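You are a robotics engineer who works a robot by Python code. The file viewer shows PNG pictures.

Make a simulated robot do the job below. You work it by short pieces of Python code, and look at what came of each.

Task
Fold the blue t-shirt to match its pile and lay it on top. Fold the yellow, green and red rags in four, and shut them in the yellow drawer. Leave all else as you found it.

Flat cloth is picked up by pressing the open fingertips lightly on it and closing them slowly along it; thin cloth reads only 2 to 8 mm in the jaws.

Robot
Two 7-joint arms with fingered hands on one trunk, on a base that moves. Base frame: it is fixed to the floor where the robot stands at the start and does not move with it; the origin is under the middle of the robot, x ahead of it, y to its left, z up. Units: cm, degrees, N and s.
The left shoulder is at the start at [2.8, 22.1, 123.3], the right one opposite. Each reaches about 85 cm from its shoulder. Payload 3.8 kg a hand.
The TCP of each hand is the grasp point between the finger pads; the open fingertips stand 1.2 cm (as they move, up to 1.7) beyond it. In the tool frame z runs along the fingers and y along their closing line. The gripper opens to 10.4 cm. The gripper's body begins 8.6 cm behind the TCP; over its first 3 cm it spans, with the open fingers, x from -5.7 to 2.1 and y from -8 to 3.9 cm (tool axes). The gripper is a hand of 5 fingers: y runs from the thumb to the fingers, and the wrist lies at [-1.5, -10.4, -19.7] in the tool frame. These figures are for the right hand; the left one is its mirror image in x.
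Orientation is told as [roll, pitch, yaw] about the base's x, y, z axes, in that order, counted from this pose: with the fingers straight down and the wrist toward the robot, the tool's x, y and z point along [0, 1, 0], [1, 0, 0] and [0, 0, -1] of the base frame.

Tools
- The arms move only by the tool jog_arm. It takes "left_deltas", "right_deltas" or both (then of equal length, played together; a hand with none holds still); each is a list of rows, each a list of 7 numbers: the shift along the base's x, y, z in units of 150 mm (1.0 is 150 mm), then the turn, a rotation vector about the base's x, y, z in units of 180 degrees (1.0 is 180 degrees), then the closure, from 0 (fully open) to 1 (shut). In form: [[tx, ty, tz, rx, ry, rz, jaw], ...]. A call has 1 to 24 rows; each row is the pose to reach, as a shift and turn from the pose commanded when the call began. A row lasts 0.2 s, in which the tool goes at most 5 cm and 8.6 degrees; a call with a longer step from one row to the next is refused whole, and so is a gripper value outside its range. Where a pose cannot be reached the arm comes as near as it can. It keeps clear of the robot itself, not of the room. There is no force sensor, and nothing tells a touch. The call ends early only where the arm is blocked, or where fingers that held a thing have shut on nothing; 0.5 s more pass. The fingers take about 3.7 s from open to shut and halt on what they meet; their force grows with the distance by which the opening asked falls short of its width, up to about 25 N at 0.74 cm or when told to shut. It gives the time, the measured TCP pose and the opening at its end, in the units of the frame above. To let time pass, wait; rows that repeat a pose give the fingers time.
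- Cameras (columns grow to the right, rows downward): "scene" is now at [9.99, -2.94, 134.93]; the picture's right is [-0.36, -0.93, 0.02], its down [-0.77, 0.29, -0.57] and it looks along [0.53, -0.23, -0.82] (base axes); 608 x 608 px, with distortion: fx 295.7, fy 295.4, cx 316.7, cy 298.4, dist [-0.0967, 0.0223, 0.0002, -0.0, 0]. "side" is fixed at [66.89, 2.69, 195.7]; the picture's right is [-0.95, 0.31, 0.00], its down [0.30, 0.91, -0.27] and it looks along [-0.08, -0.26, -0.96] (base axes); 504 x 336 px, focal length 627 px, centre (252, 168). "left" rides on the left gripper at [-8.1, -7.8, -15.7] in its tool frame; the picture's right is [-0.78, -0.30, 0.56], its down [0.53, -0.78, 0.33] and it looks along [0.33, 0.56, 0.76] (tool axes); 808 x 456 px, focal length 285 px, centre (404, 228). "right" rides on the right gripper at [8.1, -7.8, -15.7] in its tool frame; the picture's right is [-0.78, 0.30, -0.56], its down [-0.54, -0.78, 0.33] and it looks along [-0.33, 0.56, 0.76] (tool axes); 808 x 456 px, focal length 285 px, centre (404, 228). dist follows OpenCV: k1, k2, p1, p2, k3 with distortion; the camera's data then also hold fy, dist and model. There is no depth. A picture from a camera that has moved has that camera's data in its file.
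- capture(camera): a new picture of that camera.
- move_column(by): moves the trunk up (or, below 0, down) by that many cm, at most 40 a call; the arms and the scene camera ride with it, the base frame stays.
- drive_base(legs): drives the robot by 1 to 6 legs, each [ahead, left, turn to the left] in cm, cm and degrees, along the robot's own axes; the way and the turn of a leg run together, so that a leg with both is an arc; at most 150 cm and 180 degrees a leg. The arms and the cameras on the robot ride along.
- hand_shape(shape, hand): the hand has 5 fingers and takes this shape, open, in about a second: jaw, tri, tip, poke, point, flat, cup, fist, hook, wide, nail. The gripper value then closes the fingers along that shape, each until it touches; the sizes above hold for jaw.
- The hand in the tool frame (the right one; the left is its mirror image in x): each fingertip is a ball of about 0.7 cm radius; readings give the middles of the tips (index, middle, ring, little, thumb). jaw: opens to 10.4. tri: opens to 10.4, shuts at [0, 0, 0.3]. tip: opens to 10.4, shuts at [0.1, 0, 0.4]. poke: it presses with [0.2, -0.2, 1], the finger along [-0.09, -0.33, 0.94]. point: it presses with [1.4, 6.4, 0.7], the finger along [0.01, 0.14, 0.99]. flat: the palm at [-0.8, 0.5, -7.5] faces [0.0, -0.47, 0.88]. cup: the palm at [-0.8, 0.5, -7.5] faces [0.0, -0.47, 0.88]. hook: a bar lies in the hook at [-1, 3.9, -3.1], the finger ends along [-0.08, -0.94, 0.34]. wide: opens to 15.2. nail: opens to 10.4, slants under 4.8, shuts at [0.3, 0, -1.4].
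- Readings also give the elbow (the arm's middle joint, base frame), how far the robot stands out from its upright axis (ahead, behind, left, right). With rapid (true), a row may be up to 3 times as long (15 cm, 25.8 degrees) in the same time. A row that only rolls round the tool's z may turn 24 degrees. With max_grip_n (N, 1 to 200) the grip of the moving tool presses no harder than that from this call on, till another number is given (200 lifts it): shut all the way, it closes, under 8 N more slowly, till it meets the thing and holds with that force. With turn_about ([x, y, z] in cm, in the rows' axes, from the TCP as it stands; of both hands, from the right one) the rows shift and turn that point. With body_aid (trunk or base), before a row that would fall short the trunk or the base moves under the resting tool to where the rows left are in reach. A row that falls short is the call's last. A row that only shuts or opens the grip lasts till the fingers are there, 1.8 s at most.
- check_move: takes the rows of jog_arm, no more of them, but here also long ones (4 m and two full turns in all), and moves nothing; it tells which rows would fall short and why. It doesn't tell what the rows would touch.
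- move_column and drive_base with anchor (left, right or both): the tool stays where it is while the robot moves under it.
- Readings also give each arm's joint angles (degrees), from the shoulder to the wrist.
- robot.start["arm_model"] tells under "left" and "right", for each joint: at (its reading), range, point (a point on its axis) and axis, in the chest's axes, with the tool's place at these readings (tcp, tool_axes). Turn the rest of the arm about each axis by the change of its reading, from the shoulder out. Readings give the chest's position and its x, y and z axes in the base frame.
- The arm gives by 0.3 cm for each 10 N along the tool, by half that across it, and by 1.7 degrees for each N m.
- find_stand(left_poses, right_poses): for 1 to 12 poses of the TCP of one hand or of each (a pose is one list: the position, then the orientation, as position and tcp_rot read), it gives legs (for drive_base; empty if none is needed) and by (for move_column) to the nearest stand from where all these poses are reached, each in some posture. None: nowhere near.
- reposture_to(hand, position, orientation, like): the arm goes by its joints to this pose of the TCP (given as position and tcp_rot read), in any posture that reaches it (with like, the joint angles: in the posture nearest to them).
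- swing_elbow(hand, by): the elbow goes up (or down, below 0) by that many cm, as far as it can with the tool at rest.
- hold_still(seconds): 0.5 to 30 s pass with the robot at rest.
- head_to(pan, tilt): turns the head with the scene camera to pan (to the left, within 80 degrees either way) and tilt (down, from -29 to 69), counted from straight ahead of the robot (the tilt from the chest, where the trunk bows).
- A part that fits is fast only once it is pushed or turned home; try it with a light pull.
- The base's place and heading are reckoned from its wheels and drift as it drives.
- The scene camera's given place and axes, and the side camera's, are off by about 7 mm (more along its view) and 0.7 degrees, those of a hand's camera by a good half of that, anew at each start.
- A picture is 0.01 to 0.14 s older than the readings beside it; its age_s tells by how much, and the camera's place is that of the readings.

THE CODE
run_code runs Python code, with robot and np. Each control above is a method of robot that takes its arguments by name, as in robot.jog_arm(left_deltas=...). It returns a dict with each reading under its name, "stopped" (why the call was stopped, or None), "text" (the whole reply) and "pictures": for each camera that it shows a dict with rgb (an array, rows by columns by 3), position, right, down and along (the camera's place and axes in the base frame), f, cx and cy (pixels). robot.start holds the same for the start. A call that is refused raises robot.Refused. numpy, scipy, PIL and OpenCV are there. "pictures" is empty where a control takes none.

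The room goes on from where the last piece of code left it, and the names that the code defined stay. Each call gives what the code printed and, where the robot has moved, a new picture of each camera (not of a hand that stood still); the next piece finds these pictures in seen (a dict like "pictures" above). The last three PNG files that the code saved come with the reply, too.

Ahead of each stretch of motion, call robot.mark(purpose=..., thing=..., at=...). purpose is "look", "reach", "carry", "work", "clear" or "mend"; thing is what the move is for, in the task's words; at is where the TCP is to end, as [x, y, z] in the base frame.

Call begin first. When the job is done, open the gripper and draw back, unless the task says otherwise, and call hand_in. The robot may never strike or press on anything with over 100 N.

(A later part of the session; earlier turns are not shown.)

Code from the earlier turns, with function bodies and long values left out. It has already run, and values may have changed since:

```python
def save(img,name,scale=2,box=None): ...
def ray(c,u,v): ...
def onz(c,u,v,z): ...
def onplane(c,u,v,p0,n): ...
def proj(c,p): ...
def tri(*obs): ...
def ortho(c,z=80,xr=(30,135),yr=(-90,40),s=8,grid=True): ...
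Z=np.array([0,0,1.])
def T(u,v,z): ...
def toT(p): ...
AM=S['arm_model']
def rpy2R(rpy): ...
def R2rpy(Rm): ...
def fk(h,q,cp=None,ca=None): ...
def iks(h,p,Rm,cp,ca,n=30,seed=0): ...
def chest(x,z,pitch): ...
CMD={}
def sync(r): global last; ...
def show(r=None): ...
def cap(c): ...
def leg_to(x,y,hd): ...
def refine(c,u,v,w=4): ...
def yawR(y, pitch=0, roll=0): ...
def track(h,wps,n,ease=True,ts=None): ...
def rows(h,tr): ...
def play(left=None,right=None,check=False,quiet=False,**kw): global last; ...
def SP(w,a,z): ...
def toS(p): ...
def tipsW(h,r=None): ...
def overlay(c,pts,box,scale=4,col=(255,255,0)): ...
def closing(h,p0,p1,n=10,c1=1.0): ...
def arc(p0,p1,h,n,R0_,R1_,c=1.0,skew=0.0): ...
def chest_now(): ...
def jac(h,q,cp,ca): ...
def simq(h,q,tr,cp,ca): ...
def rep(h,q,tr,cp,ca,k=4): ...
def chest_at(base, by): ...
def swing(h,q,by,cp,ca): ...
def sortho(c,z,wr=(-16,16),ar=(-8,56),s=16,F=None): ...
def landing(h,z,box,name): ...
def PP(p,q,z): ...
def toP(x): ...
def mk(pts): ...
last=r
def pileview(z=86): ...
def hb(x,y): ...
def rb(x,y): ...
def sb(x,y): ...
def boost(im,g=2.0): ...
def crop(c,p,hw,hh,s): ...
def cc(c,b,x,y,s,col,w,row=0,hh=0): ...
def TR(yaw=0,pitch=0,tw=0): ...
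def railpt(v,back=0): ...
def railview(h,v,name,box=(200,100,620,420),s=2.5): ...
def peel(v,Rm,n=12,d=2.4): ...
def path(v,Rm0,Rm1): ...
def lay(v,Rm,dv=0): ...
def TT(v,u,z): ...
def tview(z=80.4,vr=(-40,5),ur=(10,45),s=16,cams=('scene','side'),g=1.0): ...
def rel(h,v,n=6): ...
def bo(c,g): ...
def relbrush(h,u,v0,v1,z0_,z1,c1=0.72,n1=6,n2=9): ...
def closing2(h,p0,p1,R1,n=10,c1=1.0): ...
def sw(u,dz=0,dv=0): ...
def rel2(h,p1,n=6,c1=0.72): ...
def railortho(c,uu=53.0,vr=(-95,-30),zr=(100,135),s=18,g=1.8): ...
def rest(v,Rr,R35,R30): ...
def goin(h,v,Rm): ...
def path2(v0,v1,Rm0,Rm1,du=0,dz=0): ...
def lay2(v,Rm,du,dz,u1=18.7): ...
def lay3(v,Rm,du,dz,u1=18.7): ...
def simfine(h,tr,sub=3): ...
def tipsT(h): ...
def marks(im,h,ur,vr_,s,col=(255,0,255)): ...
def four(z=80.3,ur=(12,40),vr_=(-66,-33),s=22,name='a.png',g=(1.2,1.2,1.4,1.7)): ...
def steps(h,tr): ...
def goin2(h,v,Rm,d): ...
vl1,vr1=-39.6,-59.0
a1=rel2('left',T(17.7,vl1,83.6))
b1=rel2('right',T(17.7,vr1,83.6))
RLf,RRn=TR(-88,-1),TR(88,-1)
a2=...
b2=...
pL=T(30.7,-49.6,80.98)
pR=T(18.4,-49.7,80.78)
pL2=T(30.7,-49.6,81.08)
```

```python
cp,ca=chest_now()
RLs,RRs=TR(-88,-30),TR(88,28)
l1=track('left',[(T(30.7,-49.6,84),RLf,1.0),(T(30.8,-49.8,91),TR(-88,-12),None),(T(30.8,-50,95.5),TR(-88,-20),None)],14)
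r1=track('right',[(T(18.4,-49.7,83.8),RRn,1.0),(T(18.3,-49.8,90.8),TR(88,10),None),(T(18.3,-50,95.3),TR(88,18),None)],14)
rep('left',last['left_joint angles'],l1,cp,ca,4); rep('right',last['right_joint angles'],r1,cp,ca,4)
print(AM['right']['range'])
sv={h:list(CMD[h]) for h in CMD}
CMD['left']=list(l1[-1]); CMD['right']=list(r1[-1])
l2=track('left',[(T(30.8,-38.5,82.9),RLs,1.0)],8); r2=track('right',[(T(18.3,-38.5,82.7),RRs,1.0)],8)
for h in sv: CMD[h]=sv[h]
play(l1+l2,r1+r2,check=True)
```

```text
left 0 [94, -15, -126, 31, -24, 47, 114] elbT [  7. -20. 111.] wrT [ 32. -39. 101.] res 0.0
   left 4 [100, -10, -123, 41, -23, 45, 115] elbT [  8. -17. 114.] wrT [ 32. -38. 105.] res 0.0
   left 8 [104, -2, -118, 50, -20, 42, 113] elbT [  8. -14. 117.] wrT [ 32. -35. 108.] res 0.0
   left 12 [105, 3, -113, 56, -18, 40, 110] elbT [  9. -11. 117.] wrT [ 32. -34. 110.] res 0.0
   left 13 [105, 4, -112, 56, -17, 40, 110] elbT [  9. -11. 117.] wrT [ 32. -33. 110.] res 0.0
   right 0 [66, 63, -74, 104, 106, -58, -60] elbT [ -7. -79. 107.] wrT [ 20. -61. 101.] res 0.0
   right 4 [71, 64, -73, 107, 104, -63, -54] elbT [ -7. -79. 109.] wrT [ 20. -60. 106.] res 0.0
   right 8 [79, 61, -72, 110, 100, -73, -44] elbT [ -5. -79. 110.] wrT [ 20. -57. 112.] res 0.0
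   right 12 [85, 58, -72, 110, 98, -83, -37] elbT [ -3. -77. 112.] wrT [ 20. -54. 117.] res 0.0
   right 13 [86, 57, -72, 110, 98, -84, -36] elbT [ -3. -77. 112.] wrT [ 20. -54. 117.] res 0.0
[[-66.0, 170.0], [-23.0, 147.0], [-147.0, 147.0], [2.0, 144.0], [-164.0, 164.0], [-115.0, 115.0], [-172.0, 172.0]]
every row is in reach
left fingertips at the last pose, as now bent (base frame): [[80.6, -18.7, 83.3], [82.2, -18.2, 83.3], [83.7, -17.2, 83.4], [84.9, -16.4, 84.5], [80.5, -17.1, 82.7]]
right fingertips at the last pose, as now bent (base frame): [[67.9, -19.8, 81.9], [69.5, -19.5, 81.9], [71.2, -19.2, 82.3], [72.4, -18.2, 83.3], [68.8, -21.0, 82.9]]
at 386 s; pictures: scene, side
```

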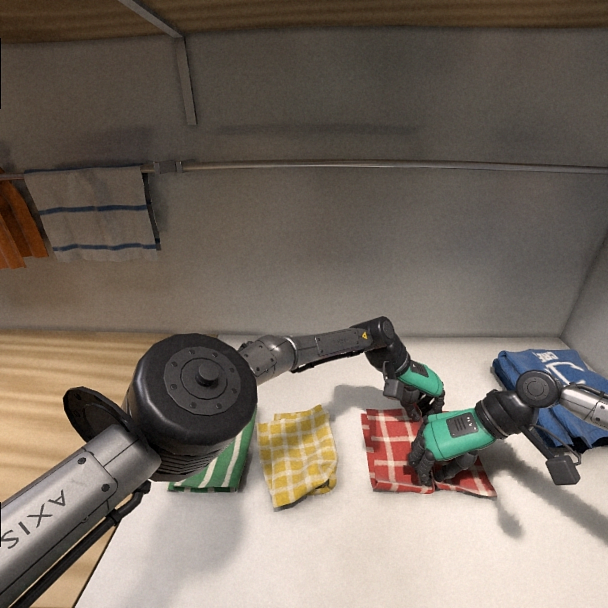

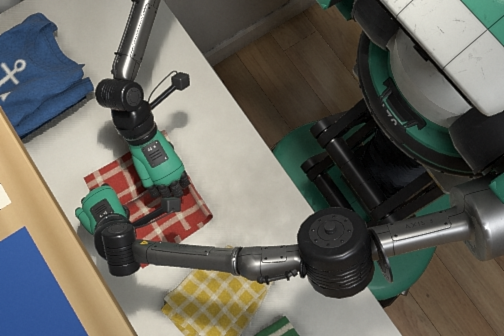

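```python
robot.mark(purpose='work',thing='red rag',at=[float(x) for x in T(18.3,-50,95.3)])
r=play(l1,r1)
save(bo(cap('left'),1.4)['rgb'],'a.png',2.5,(250,140,650,456)); save(bo(cap('right'),1.6)['rgb'],'b.png',2.5,(200,140,600,456))
save(bo(cap('scene'),1.2)['rgb'],'c.png',4,(320,290,570,510))
```

```text
stopped: None t 389.8 base [24.65, -26.11, 15.5] out [63.0, 38.0, 31.0, 52.0] chest [25.71, -26.14, 115.37] pitch 8.0 trunk [-22.6, 23.0]
  left p [83.87, -28.35, 95.5] T [ 30.8 -50.   95.5] rot [-0.3, -19.9, -72.0] w 1.34 q [96, 6, -96, 56, -41, 44, 120] elbT [  9. -10. 114.]
  right p [71.86, -31.68, 95.37] T [ 18.3 -50.   95.4] rot [-0.3, 17.8, 103.7] w 0.76 q [86, 57, -72, 110, 98, -84, -36] elbT [ -3. -77. 112.]
  err left [ 0.02 -0.03  0.  ] tips [[-0.55, 1.25, 0.32], [1.11, 1.29, 0.15], [2.83, 0.95, -0.01], [4.22, 1.22, -1.1], [-0.2, -0.2, -0.08]]
  err right [0.04 0.05 0.07] tips [[0.6, 1.23, 0.47], [-1.12, 1.25, 0.26], [-2.92, 0.76, 0.11], [-4.12, 0.93, -1.2], [-0.13, -0.42, 0.12]]
at 390 s; pictures: scene, right, left, side, a.png, b.png, c.png
```

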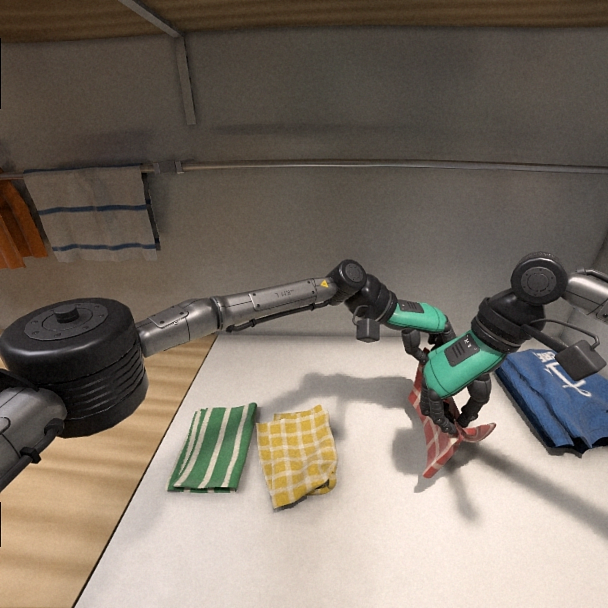

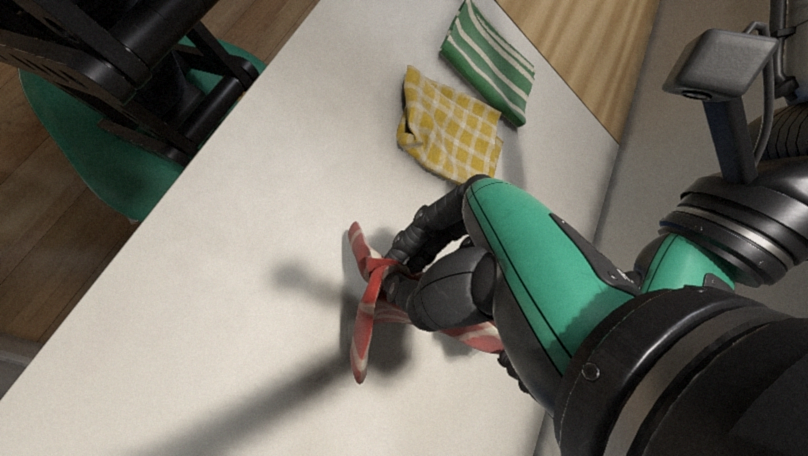

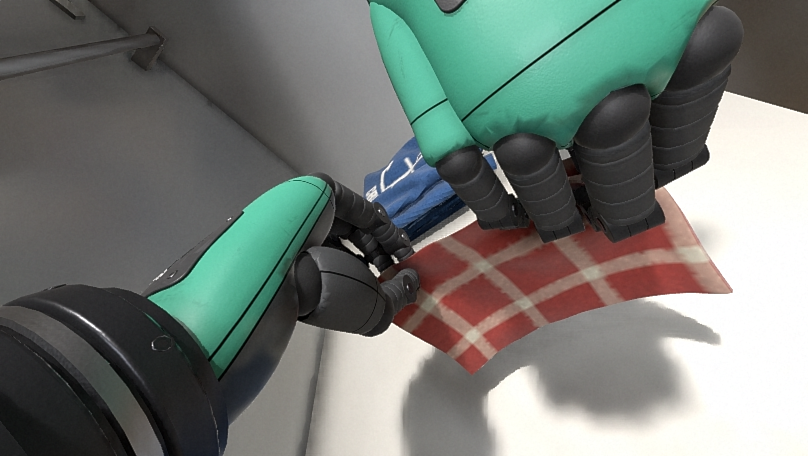

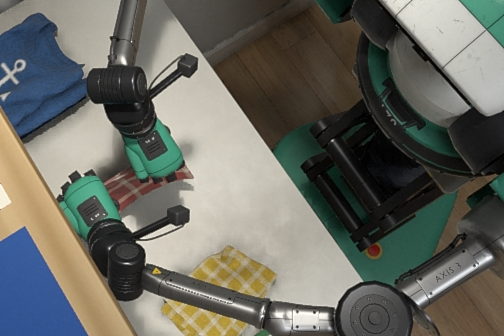

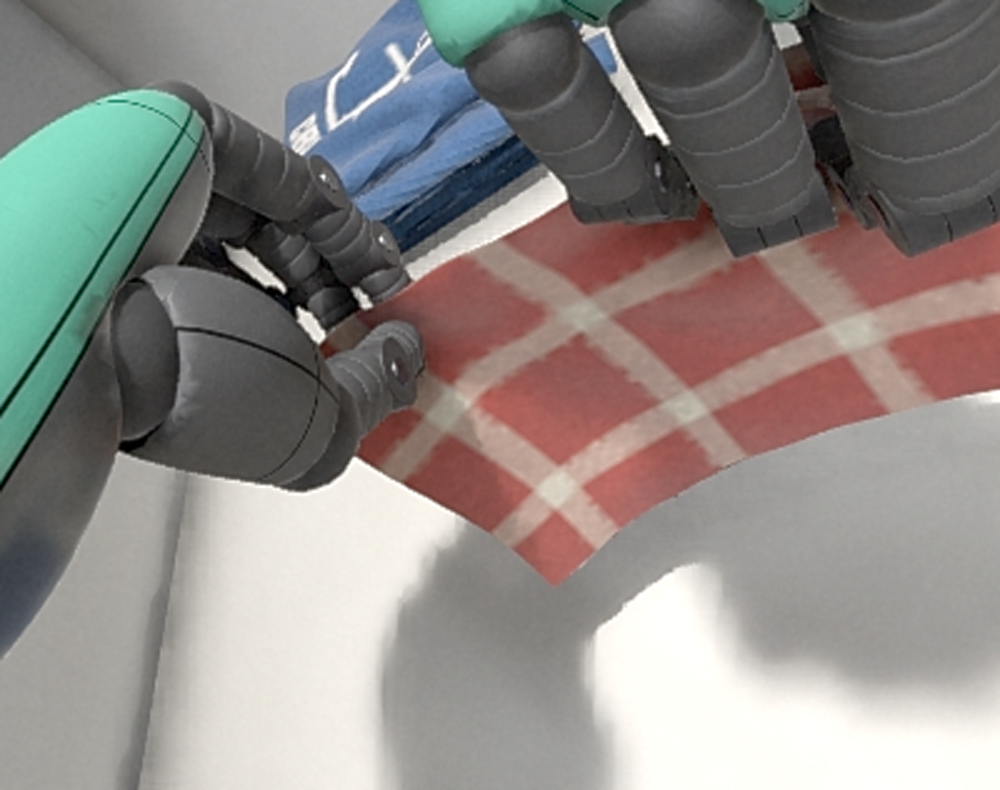

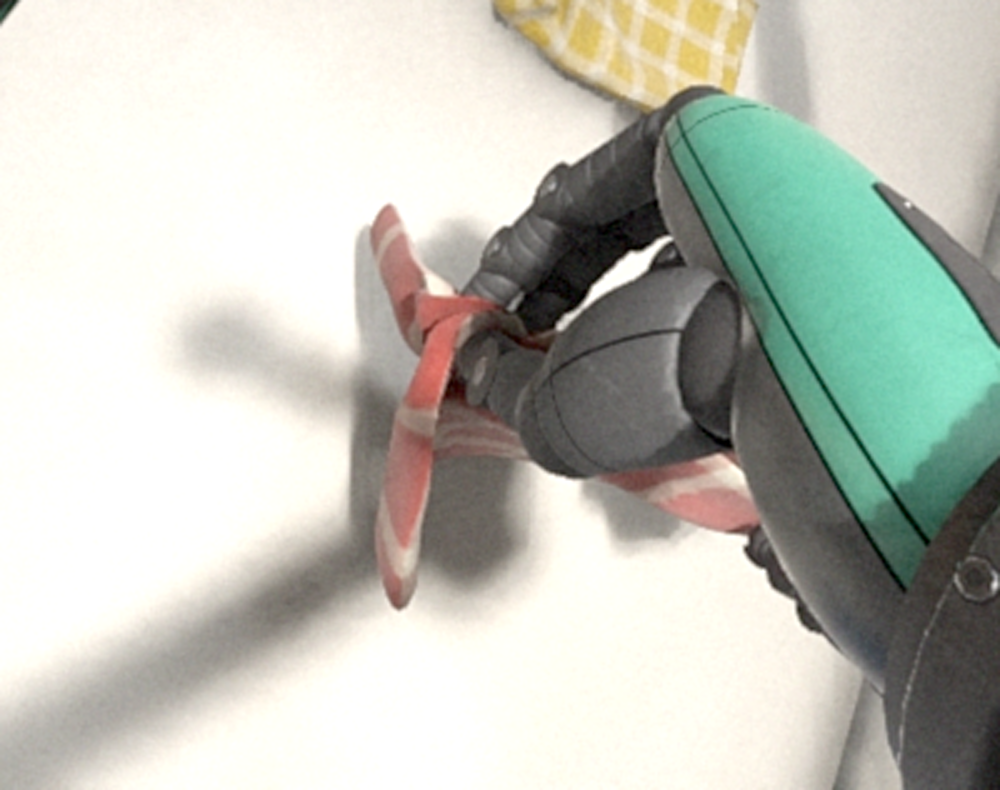

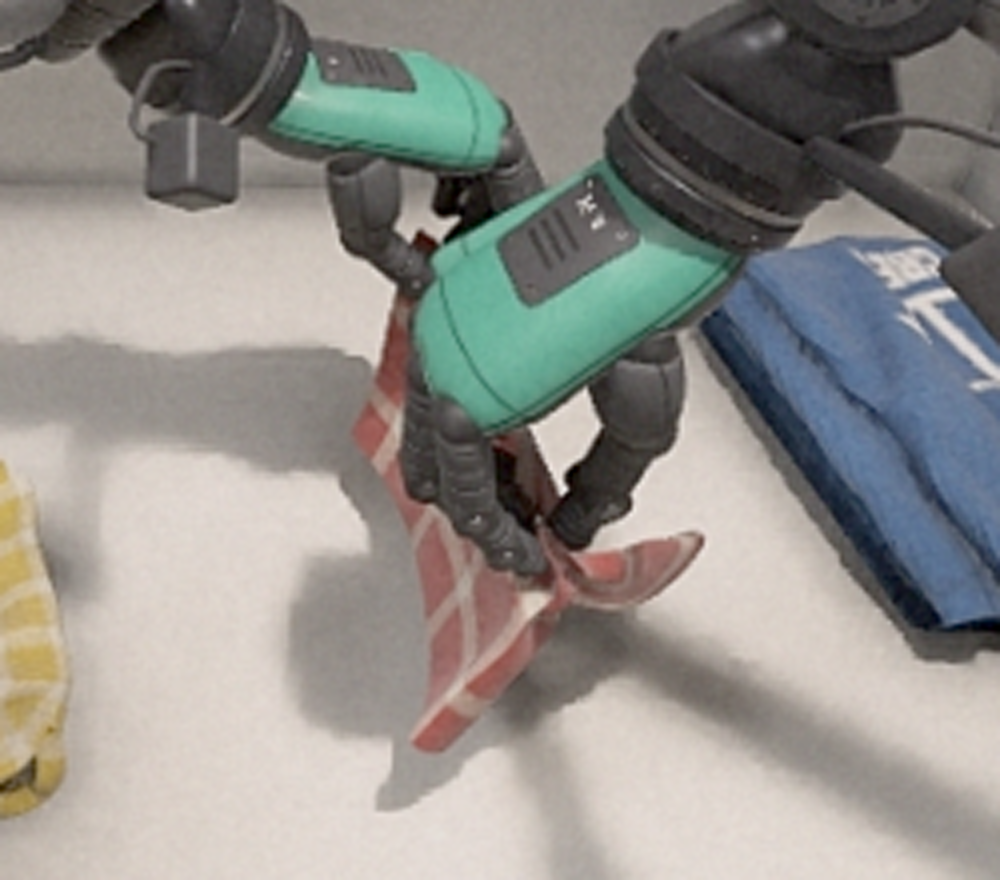

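```python
cs,cl,cr,cd=cap('scene'),cap('left'),cap('right'),cap('side')
def t3(*a):
    o=tri(*a); 
    return o
for nm,a in (('lead near',((cr,360,223),(cs,426.3,477.5),(cl,732,293))),('trail near',((cr,365,383),(cs,495,423.7))),('lead far',((cl,472,374),(cs,408.7,400)))):
    o=tri(*a); p=o[0] if isinstance(o,tuple) else o
    print(nm,toT(p).round(1),o)
```

```text
lead near [ 15.7 -46.2  86.7] (array([ 68.3 , -28.8 ,  86.71]), [0.45, 0.51, 0.08])
trail near [ 20.3 -57.1  92.9] (array([ 75.66, -38.04,  92.88]), [0.13, 0.13])
lead far [ 32.6 -47.9  84.3] (array([ 85.02, -25.85,  84.3 ]), [0.09, 0.09])
at 390 s; pictures: none, as the robot has not moved
```

```python
cp,ca=chest_now()
l2=track('left',[(T(30.8,-52.3,94.5),TR(-88,-35),1.0)],5); r2=track('right',[(T(18.3,-52.3,94.3),TR(88,40),1.0)],5)
sv={h:list(CMD[h]) for h in CMD}
CMD['left']=list(l2[-1]); CMD['right']=list(r2[-1])
l3=track('left',[(T(30.8,-51.5,92.2),None,1.0),(T(30.8,-46.3,88.7),None,1.0),(T(30.8,-41.5,85.1),None,1.0),(T(30.8,-38.5,82.9),TR(-88,-32),1.0)],15)
r3=track('right',[(T(18.3,-51.5,92.0),None,1.0),(T(18.3,-46.3,88.5),None,1.0),(T(18.3,-41.5,84.9),TR(88,36),1.0),(T(18.3,-38.5,82.7),TR(88,30),1.0)],15)
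for h in sv: CMD[h]=sv[h]
print(steps('left',l2+l3),steps('right',r2+r3))
rep('left',last['left_joint angles'],l2+l3,cp,ca,4); rep('right',last['right_joint angles'],r2+r3,cp,ca,4)
play(l2+l3,r2+r3,check=True)
```

```text
(np.float64(1.6), np.float64(3.72)) (np.float64(1.6), np.float64(5.46))
   left 0 [95, 7, -94, 57, -41, 43, 118] elbT [  9. -10. 113.] wrT [ 32. -33. 110.] res 0.0
   left 4 [84, 7, -85, 56, -36, 40, 104] elbT [  8. -10. 108.] wrT [ 32. -32. 105.] res 0.0
   left 8 [80, 9, -84, 56, -36, 41, 100] elbT [  8.  -9. 106.] wrT [ 32. -31. 101.] res 0.0
   left 12 [76, 16, -83, 59, -35, 43, 95] elbT [  7.  -5. 104.] wrT [ 32. -25.  98.] res 0.0
   left 16 [73, 20, -82, 59, -34, 47, 90] elbT [  5.  -3. 103.] wrT [ 32. -21.  95.] res 0.0
   left 19 [72, 22, -83, 59, -35, 48, 90] elbT [  5.  -2. 103.] wrT [ 32. -19.  94.] res 0.0
   right 0 [87, 56, -73, 110, 96, -87, -35] elbT [ -2. -77. 112.] wrT [ 20. -53. 117.] res 0.0
   right 4 [91, 48, -80, 108, 86, -99, -29] elbT [  1. -74. 113.] wrT [ 20. -48. 116.] res 0.0
   right 8 [89, 46, -82, 107, 83, -95, -27] elbT [  1. -73. 112.] wrT [ 20. -46. 113.] res 0.0
   right 12 [86, 37, -85, 104, 80, -92, -22] elbT [  4. -70. 110.] wrT [ 20. -41. 110.] res 0.0
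   right 16 [82, 32, -85, 100, 77, -86, -21] elbT [  5. -67. 108.] wrT [ 20. -38. 107.] res 0.0
   right 19 [80, 31, -85, 99, 77, -82, -21] elbT [  5. -67. 107.] wrT [ 20. -38. 105.] res 0.0
every row is in reach
left fingertips at the last pose, as now bent (base frame): [[80.6, -18.6, 83.3], [82.2, -18.1, 83.4], [83.7, -17.2, 83.4], [84.9, -16.3, 84.5], [80.5, -17.1, 82.9]]
right fingertips at the last pose, as now bent (base frame): [[67.9, -20.0, 81.8], [69.5, -19.5, 81.9], [71.3, -19.4, 82.3], [72.4, -18.3, 83.4], [68.9, -21.0, 82.9]]
at 390 s; pictures: scene, side
```

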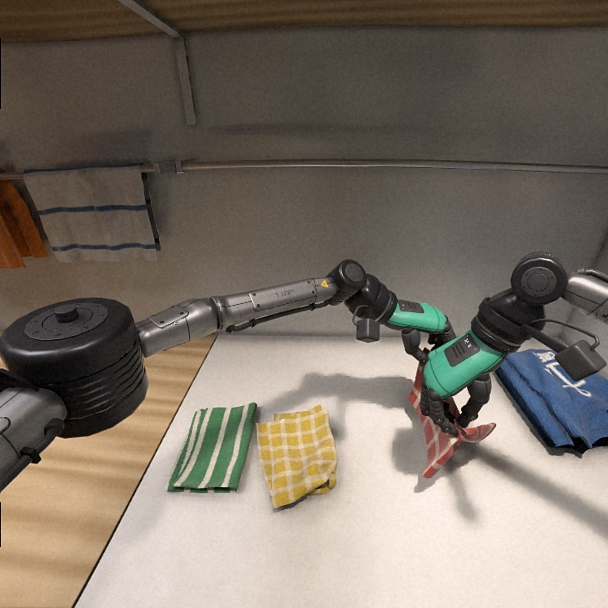

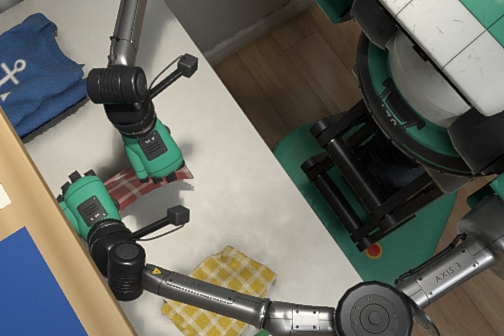

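```python
robot.mark(purpose='work',thing='red rag',at=[float(x) for x in T(18.3,-38.5,82.7)])
r=play(l2+l3[:7],r2+r3[:7])
save(bo(cap('left'),1.4)['rgb'],'a.png',2,(250,100,808,456)); save(bo(cap('right'),1.6)['rgb'],'b.png',2.5,(200,140,600,456))
save(bo(cap('scene'),1.2)['rgb'],'c.png',4,(300,300,550,520))
```

```text
stopped: None t 393.2 base [24.65, -26.11, 15.5] out [63.0, 38.0, 34.0, 45.0] chest [25.7, -26.13, 115.4] pitch 8.0 trunk [-22.6, 23.0]
  left p [82.95, -24.99, 88.76] T [ 30.8 -46.5  88.8] rot [-0.1, -35.3, -72.1] w 1.34 q [77, 14, -83, 58, -35, 43, 96] elbT [  7.  -6. 105.]
  right p [70.89, -28.31, 88.69] T [ 18.3 -46.5  88.7] rot [-0.2, 40.0, 103.8] w 0.76 q [87, 39, -84, 105, 80, -94, -23] elbT [  3. -70. 110.]
  err left [ 0.05 -0.02 -0.09] tips [[-0.55, 1.25, 0.32], [1.11, 1.29, 0.15], [2.83, 0.95, -0.01], [4.22, 1.22, -1.1], [-0.2, -0.2, -0.08]]
  err right [0.02 0.06 0.04] tips [[0.57, 1.2, 0.33], [-1.12, 1.08, 0.32], [-2.92, 0.76, 0.11], [-4.14, 0.79, -1.23], [-0.13, -0.42, 0.12]]
at 394 s; pictures: scene, right, left, side, a.png, b.png, c.png
```

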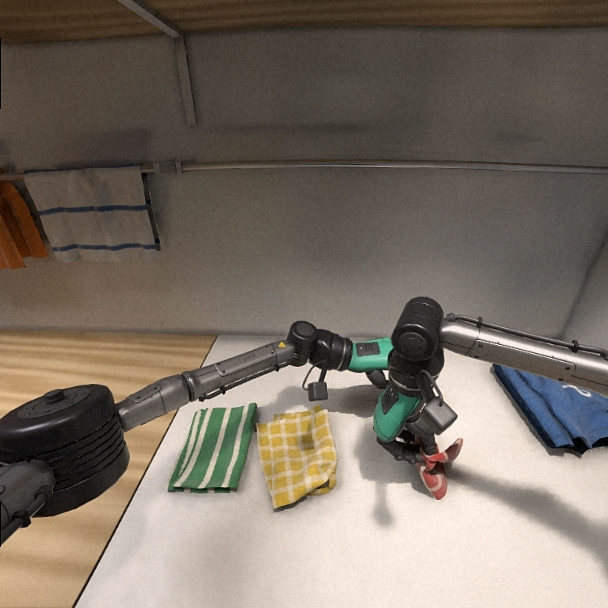

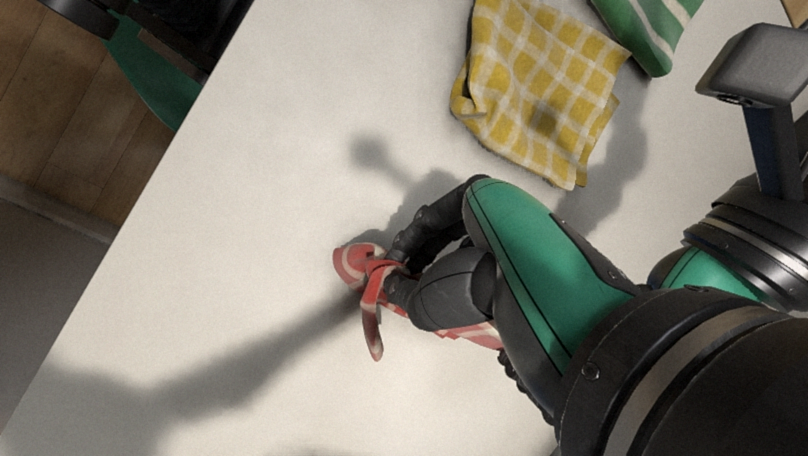

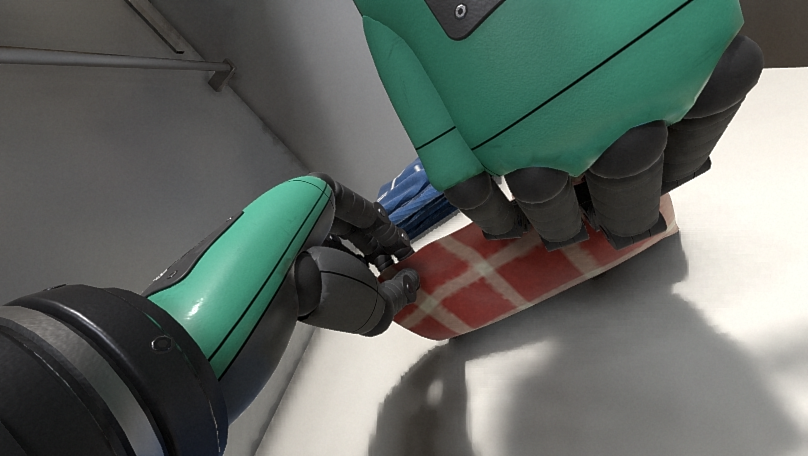

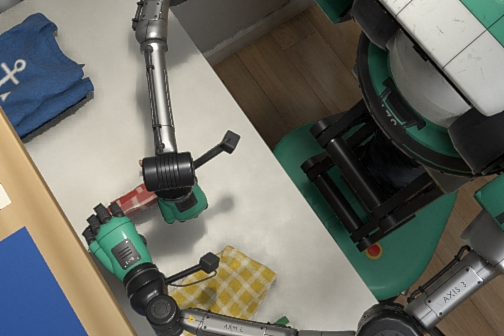

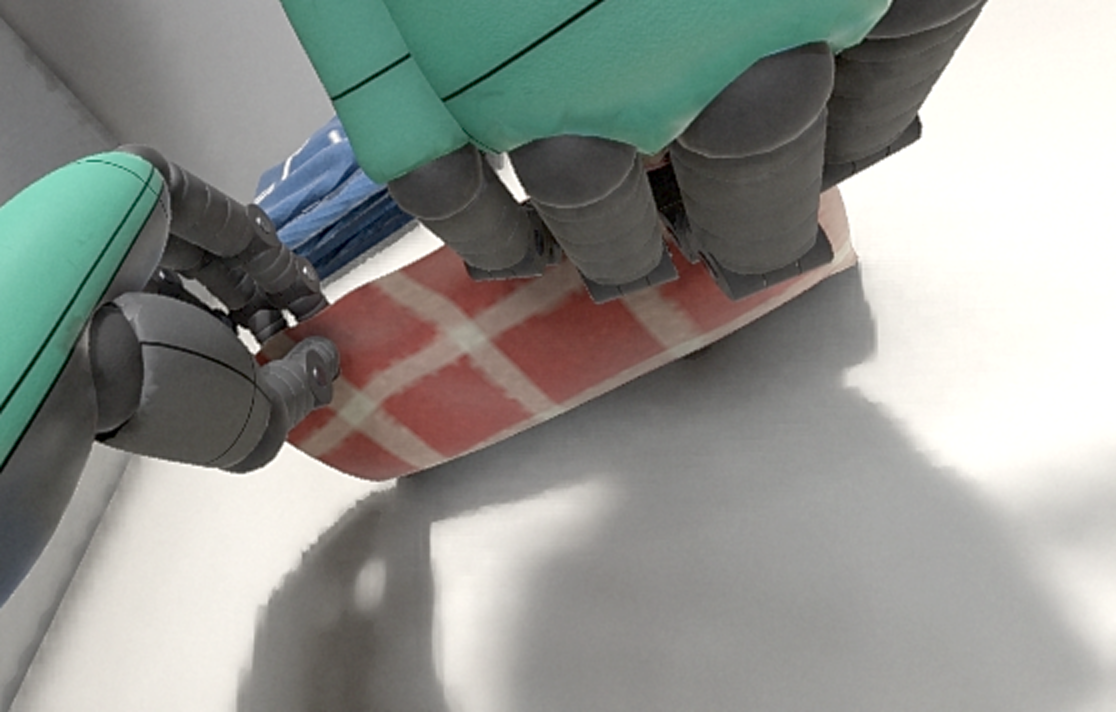

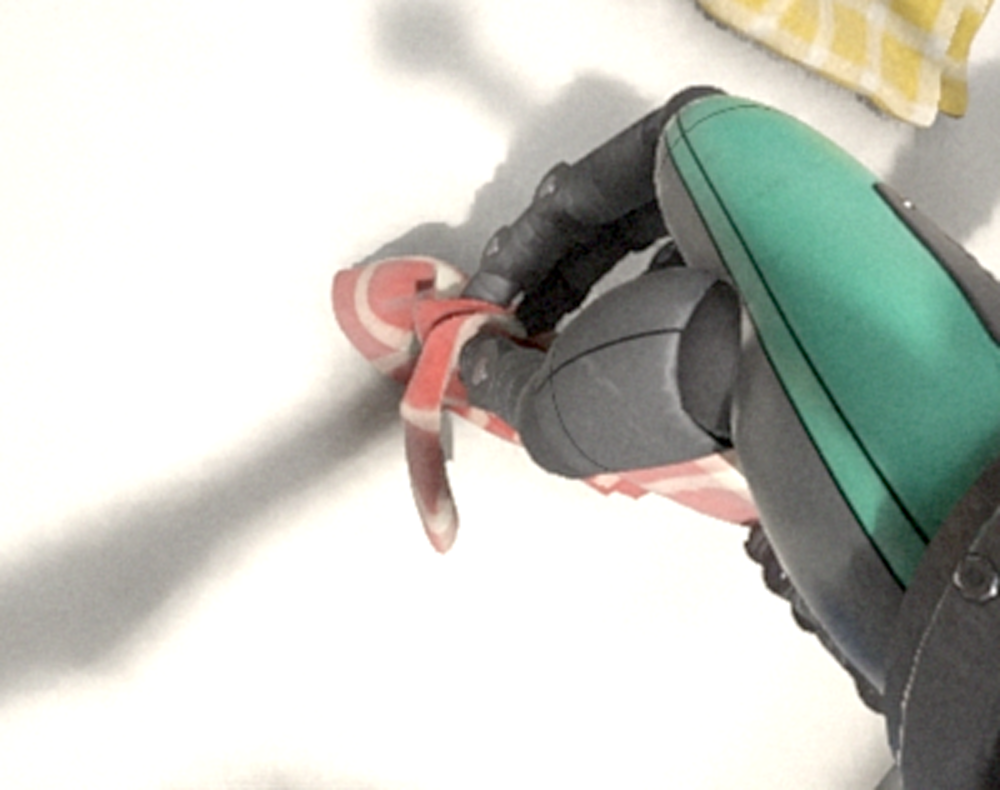

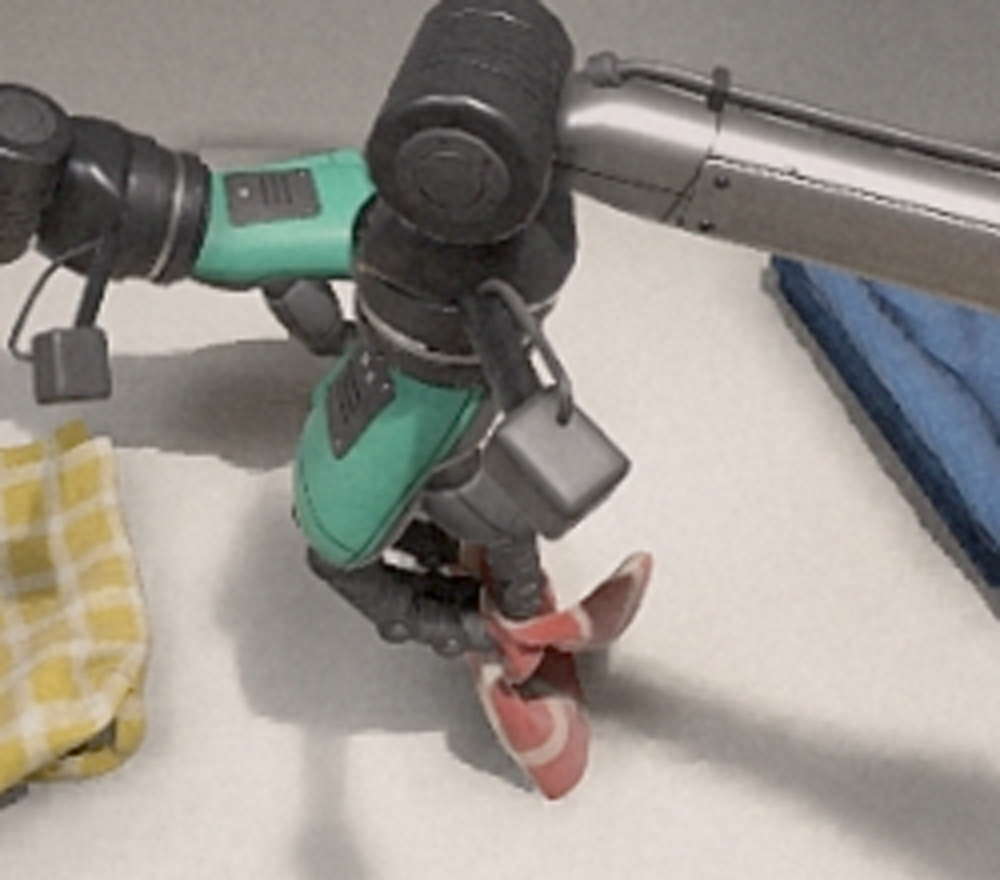

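```python
l4=track('left',[(T(30.8,-41.5,85.1),None,1.0),(T(30.8,-38.3,82.9),TR(-88,-32),1.0)],10)
r4=track('right',[(T(18.3,-41.5,84.9),TR(88,28),1.0),(T(18.3,-38.3,82.7),TR(88,18),1.0)],10)
r=play(l4,r4)
save(bo(cap('left'),1.4)['rgb'],'a.png',2,(250,100,808,456)); save(bo(cap('right'),1.6)['rgb'],'b.png',2.5,(200,140,600,456))
save(bo(cap('scene'),1.2)['rgb'],'c.png',4,(270,330,520,550))
```

```text
stopped: None t 396.3 base [24.65, -26.11, 15.5] out [63.0, 38.0, 38.0, 45.0] chest [25.7, -26.14, 115.38] pitch 8.0 trunk [-22.6, 23.0]
  left p [80.68, -17.11, 82.86] T [ 30.8 -38.3  82.9] rot [0.0, -32.0, -72.2] w 1.34 q [72, 22, -82, 59, -35, 48, 90] elbT [  5.  -2. 103.]
  right p [68.67, -20.44, 82.76] T [ 18.3 -38.3  82.8] rot [0.0, 18.0, 103.9] w 0.76 q [76, 38, -81, 103, 81, -72, -26] elbT [  2. -70. 106.]
  err left [ 0.02 -0.04 -0.04] tips [[-0.55, 1.25, 0.32], [1.11, 1.29, 0.15], [2.83, 0.95, -0.01], [4.22, 1.22, -1.1], [-0.2, -0.2, -0.08]]
  err right [0.03 0.03 0.06] tips [[0.64, 1.26, 0.42], [-1.07, 1.22, 0.31], [-2.92, 0.76, 0.11], [-4.14, 0.79, -1.23], [-0.04, -0.42, 0.15]]
at 397 s; pictures: scene, right, left, side, a.png, b.png, c.png
```

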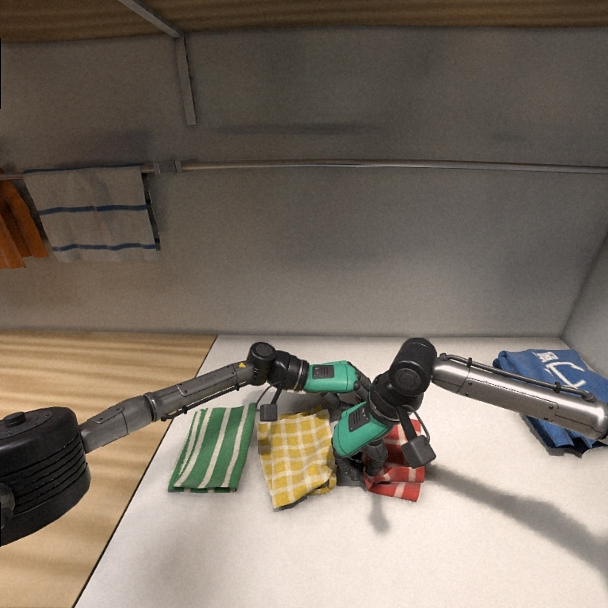

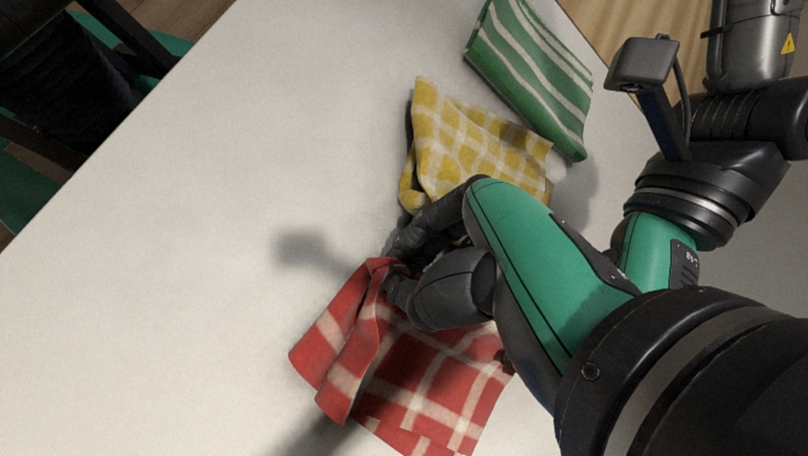

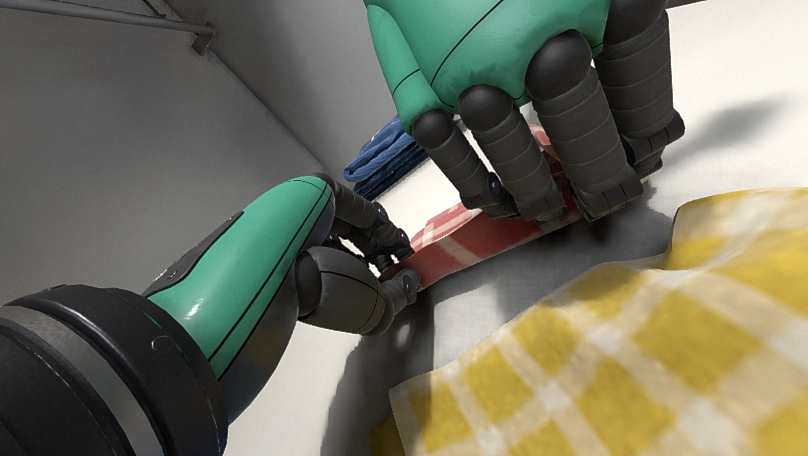

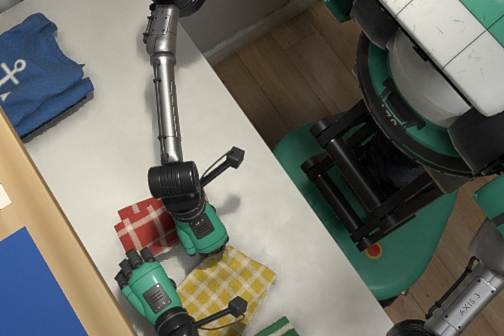

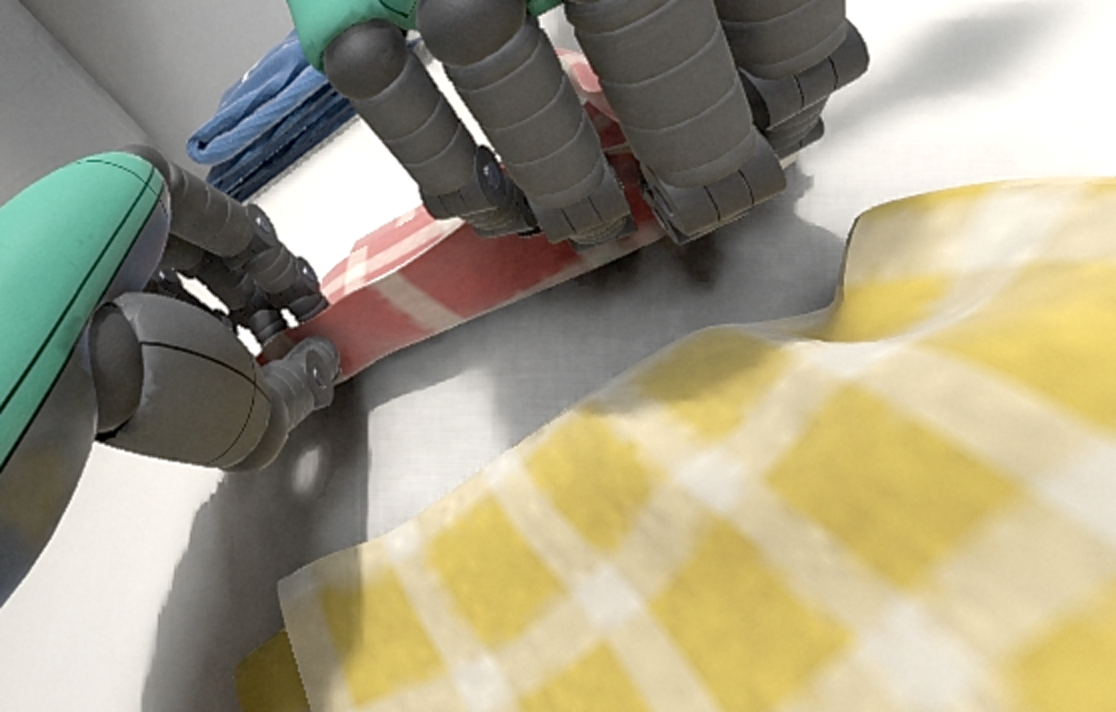

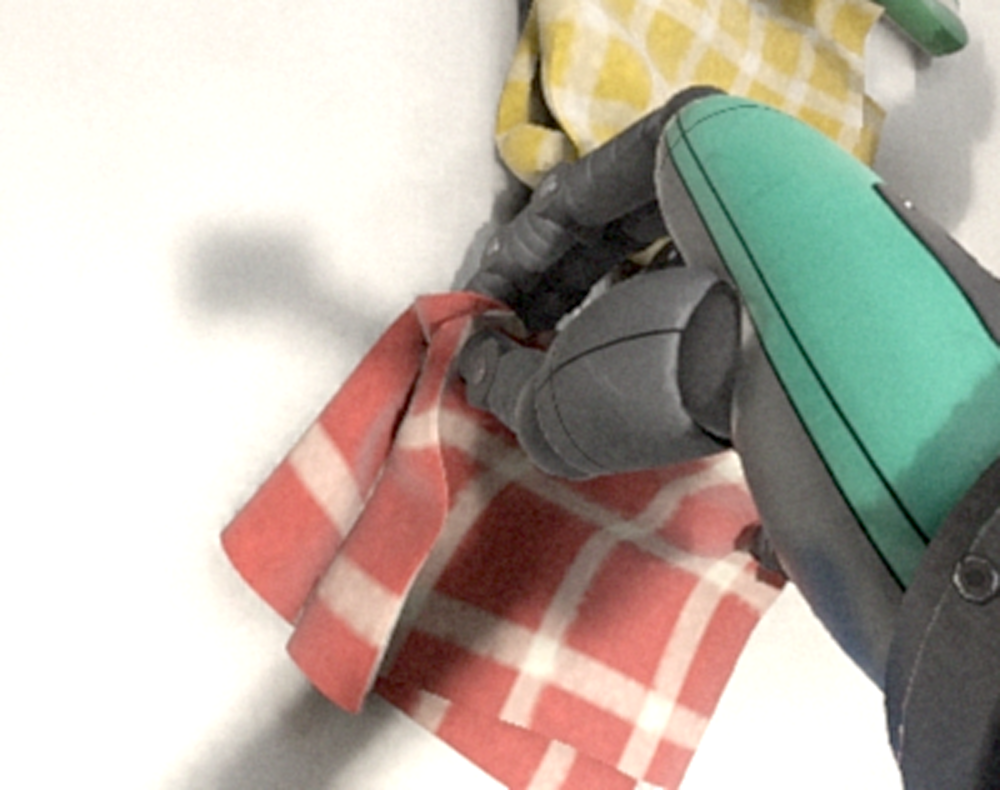

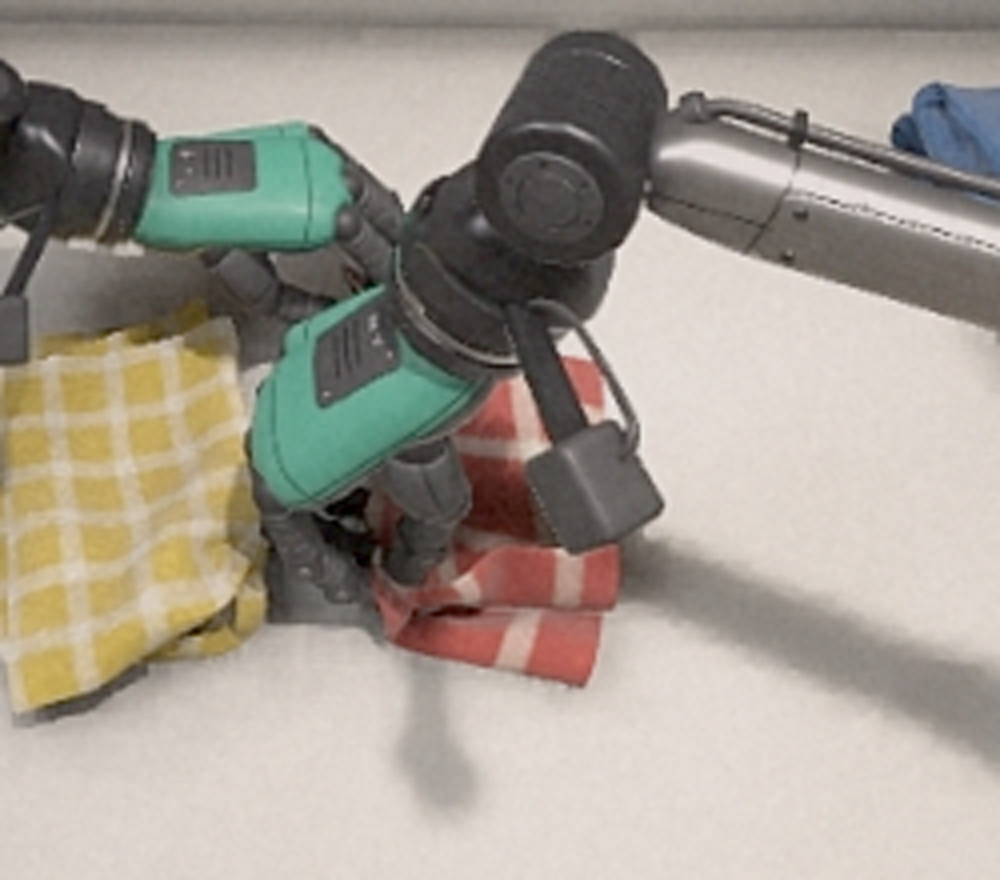

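```python
cs,cl,cr,cd=cap('scene'),cap('left'),cap('right'),cap('side')
for nm,a in (('strip top',((cr,349,424.8),(cs,424.5,467.5))),('strip base',((cr,320.2,400),(cs,424,482))),('lower near',((cr,293.4,356),(cs,416.7,501.5))),('top mid',((cr,382,325),(cs,392,467)))):
    o=tri(*a); print(nm,toT(o[0]).round(1),o[1])
print(tipsT('right'))
four(z=80.6,ur=(10,38),vr_=(-56,-28),s=24,name='a.png',g=(1.2,1.2,1.4,1.5))
save(bo(cr,1.5)['rgb'],'b.png',5,(270,230,480,456))
```

```text
strip top [ 23.2 -50.1  75.8] [0.27, 0.27]
strip base [ 18.2 -47.8  79.9] [0.39, 0.39]
lower near [ 15.  -45.8  80. ] [0.36, 0.36]
top mid [ 15.5 -41.1  89.1] [0.02, 0.02]
[[17.74, -37.19, 81.97], [19.44, -37.25, 82.09], [21.28, -37.69, 82.42], [22.52, -37.29, 83.69], [18.37, -38.73, 82.75]]
at 397 s; pictures: a.png, b.png
```

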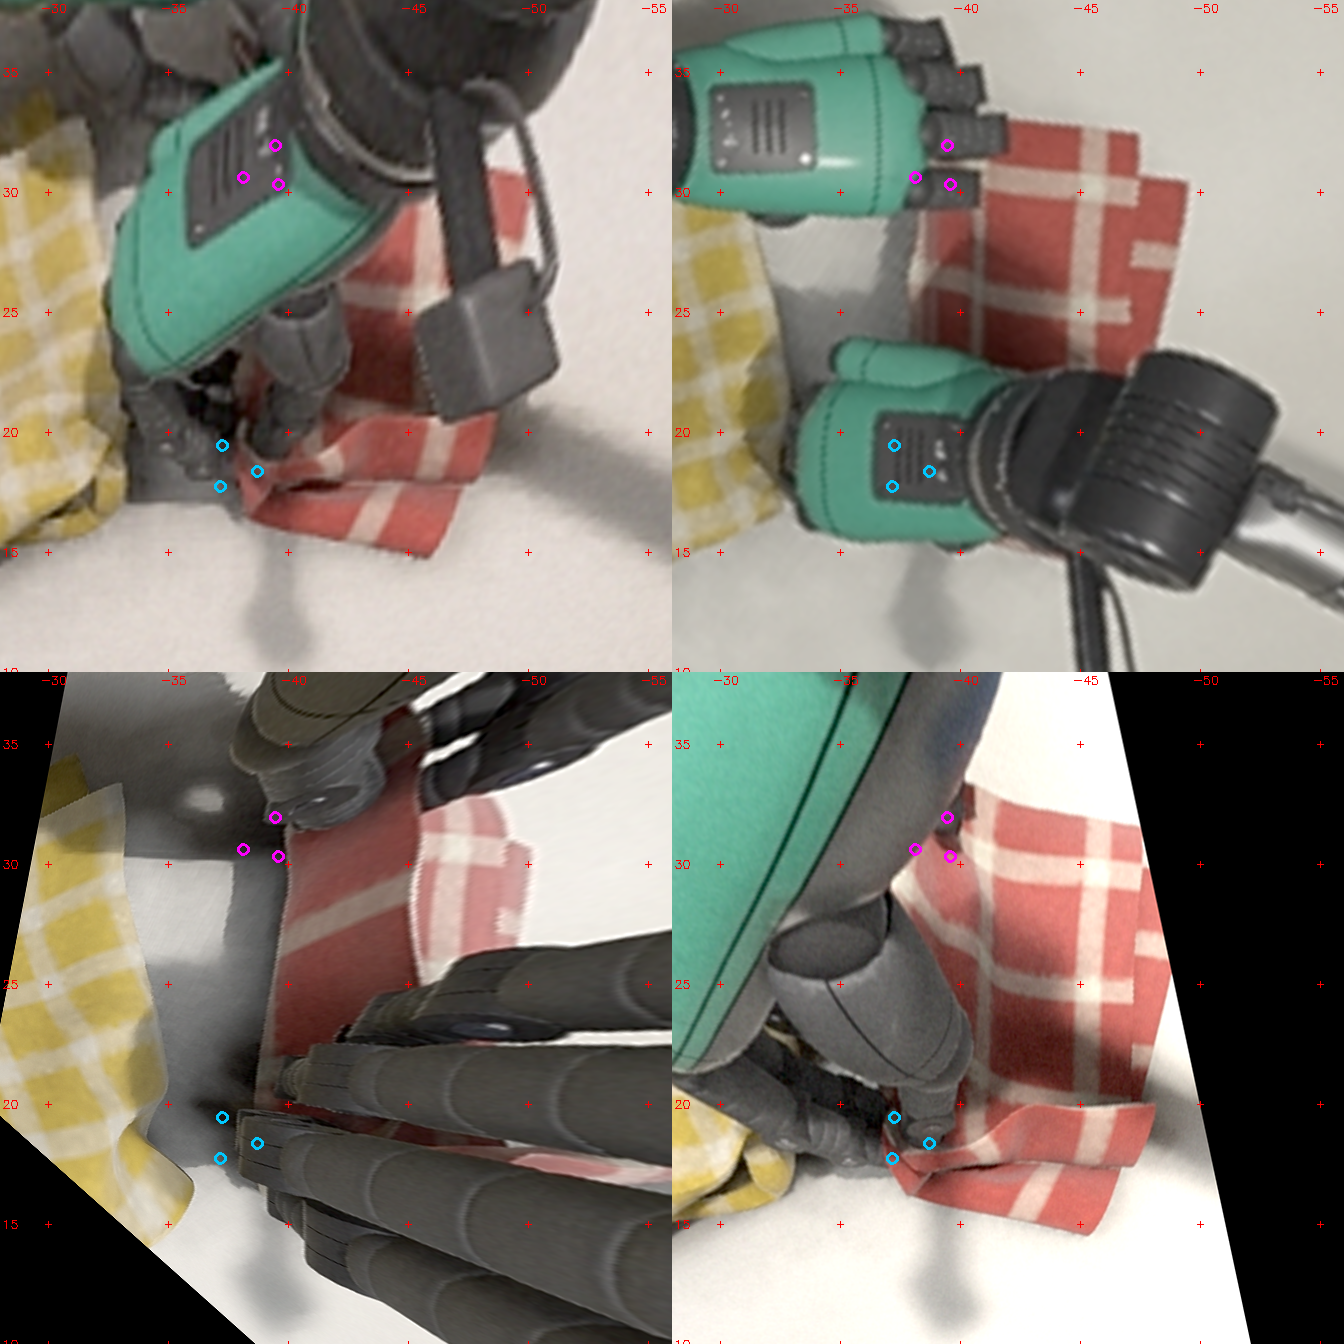

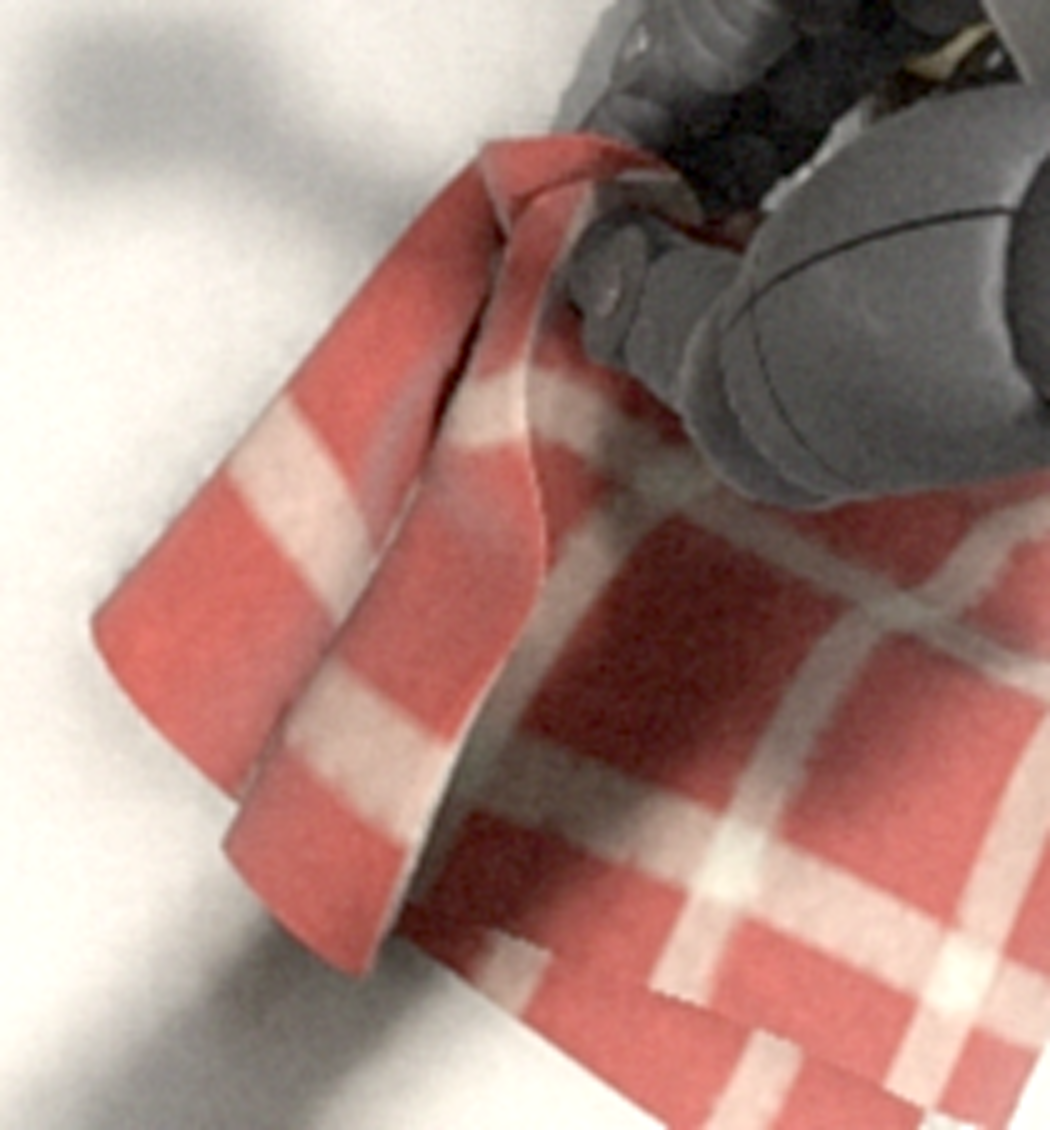

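```python
robot.mark(purpose='clear',thing='red rag',at=[float(x) for x in T(19.6,-39.3,82.9)])
tr=track('right',[(T(18.4,-38.3,82.9),TR(88,16),0.8),(T(19.6,-39.3,82.9),TR(88,8),0.6)],8,ease=False,ts=[4,8])
r=play(None,tr)
cr=cap('right'); save(bo(cr,1.5)['rgb'],'b.png',4,(250,200,520,456))
save(bo(cap('scene'),1.2)['rgb'],'c.png',5,(300,370,480,530))
```

```text
stopped: None t 398.6 base [24.65, -26.11, 15.5] out [63.0, 38.0, 38.0, 48.0] chest [25.71, -26.14, 115.38] pitch 8.0 trunk [-22.6, 23.0]
  left p [80.71, -17.1, 82.83] T [ 30.8 -38.3  82.8] rot [-0.1, -32.0, -72.1] w 1.34 q [72, 22, -82, 59, -35, 48, 90] elbT [  5.  -2. 103.]
  right p [70.2, -21.06, 83.02] T [ 19.6 -39.3  83. ] rot [0.0, 7.9, 103.9] w 3.92 q [72, 44, -76, 102, 88, -65, -36] elbT [  0. -72. 105.]
  err right [0.04 0.02 0.12] tips [[0.61, 2.8, 0.43], [-1.19, 2.84, 0.42], [-2.88, 2.76, 0.01], [-4.29, 3.03, -1.18], [-0.12, -2.9, 0.35]]
at 399 s; pictures: scene, right, side, b.png, c.png
```

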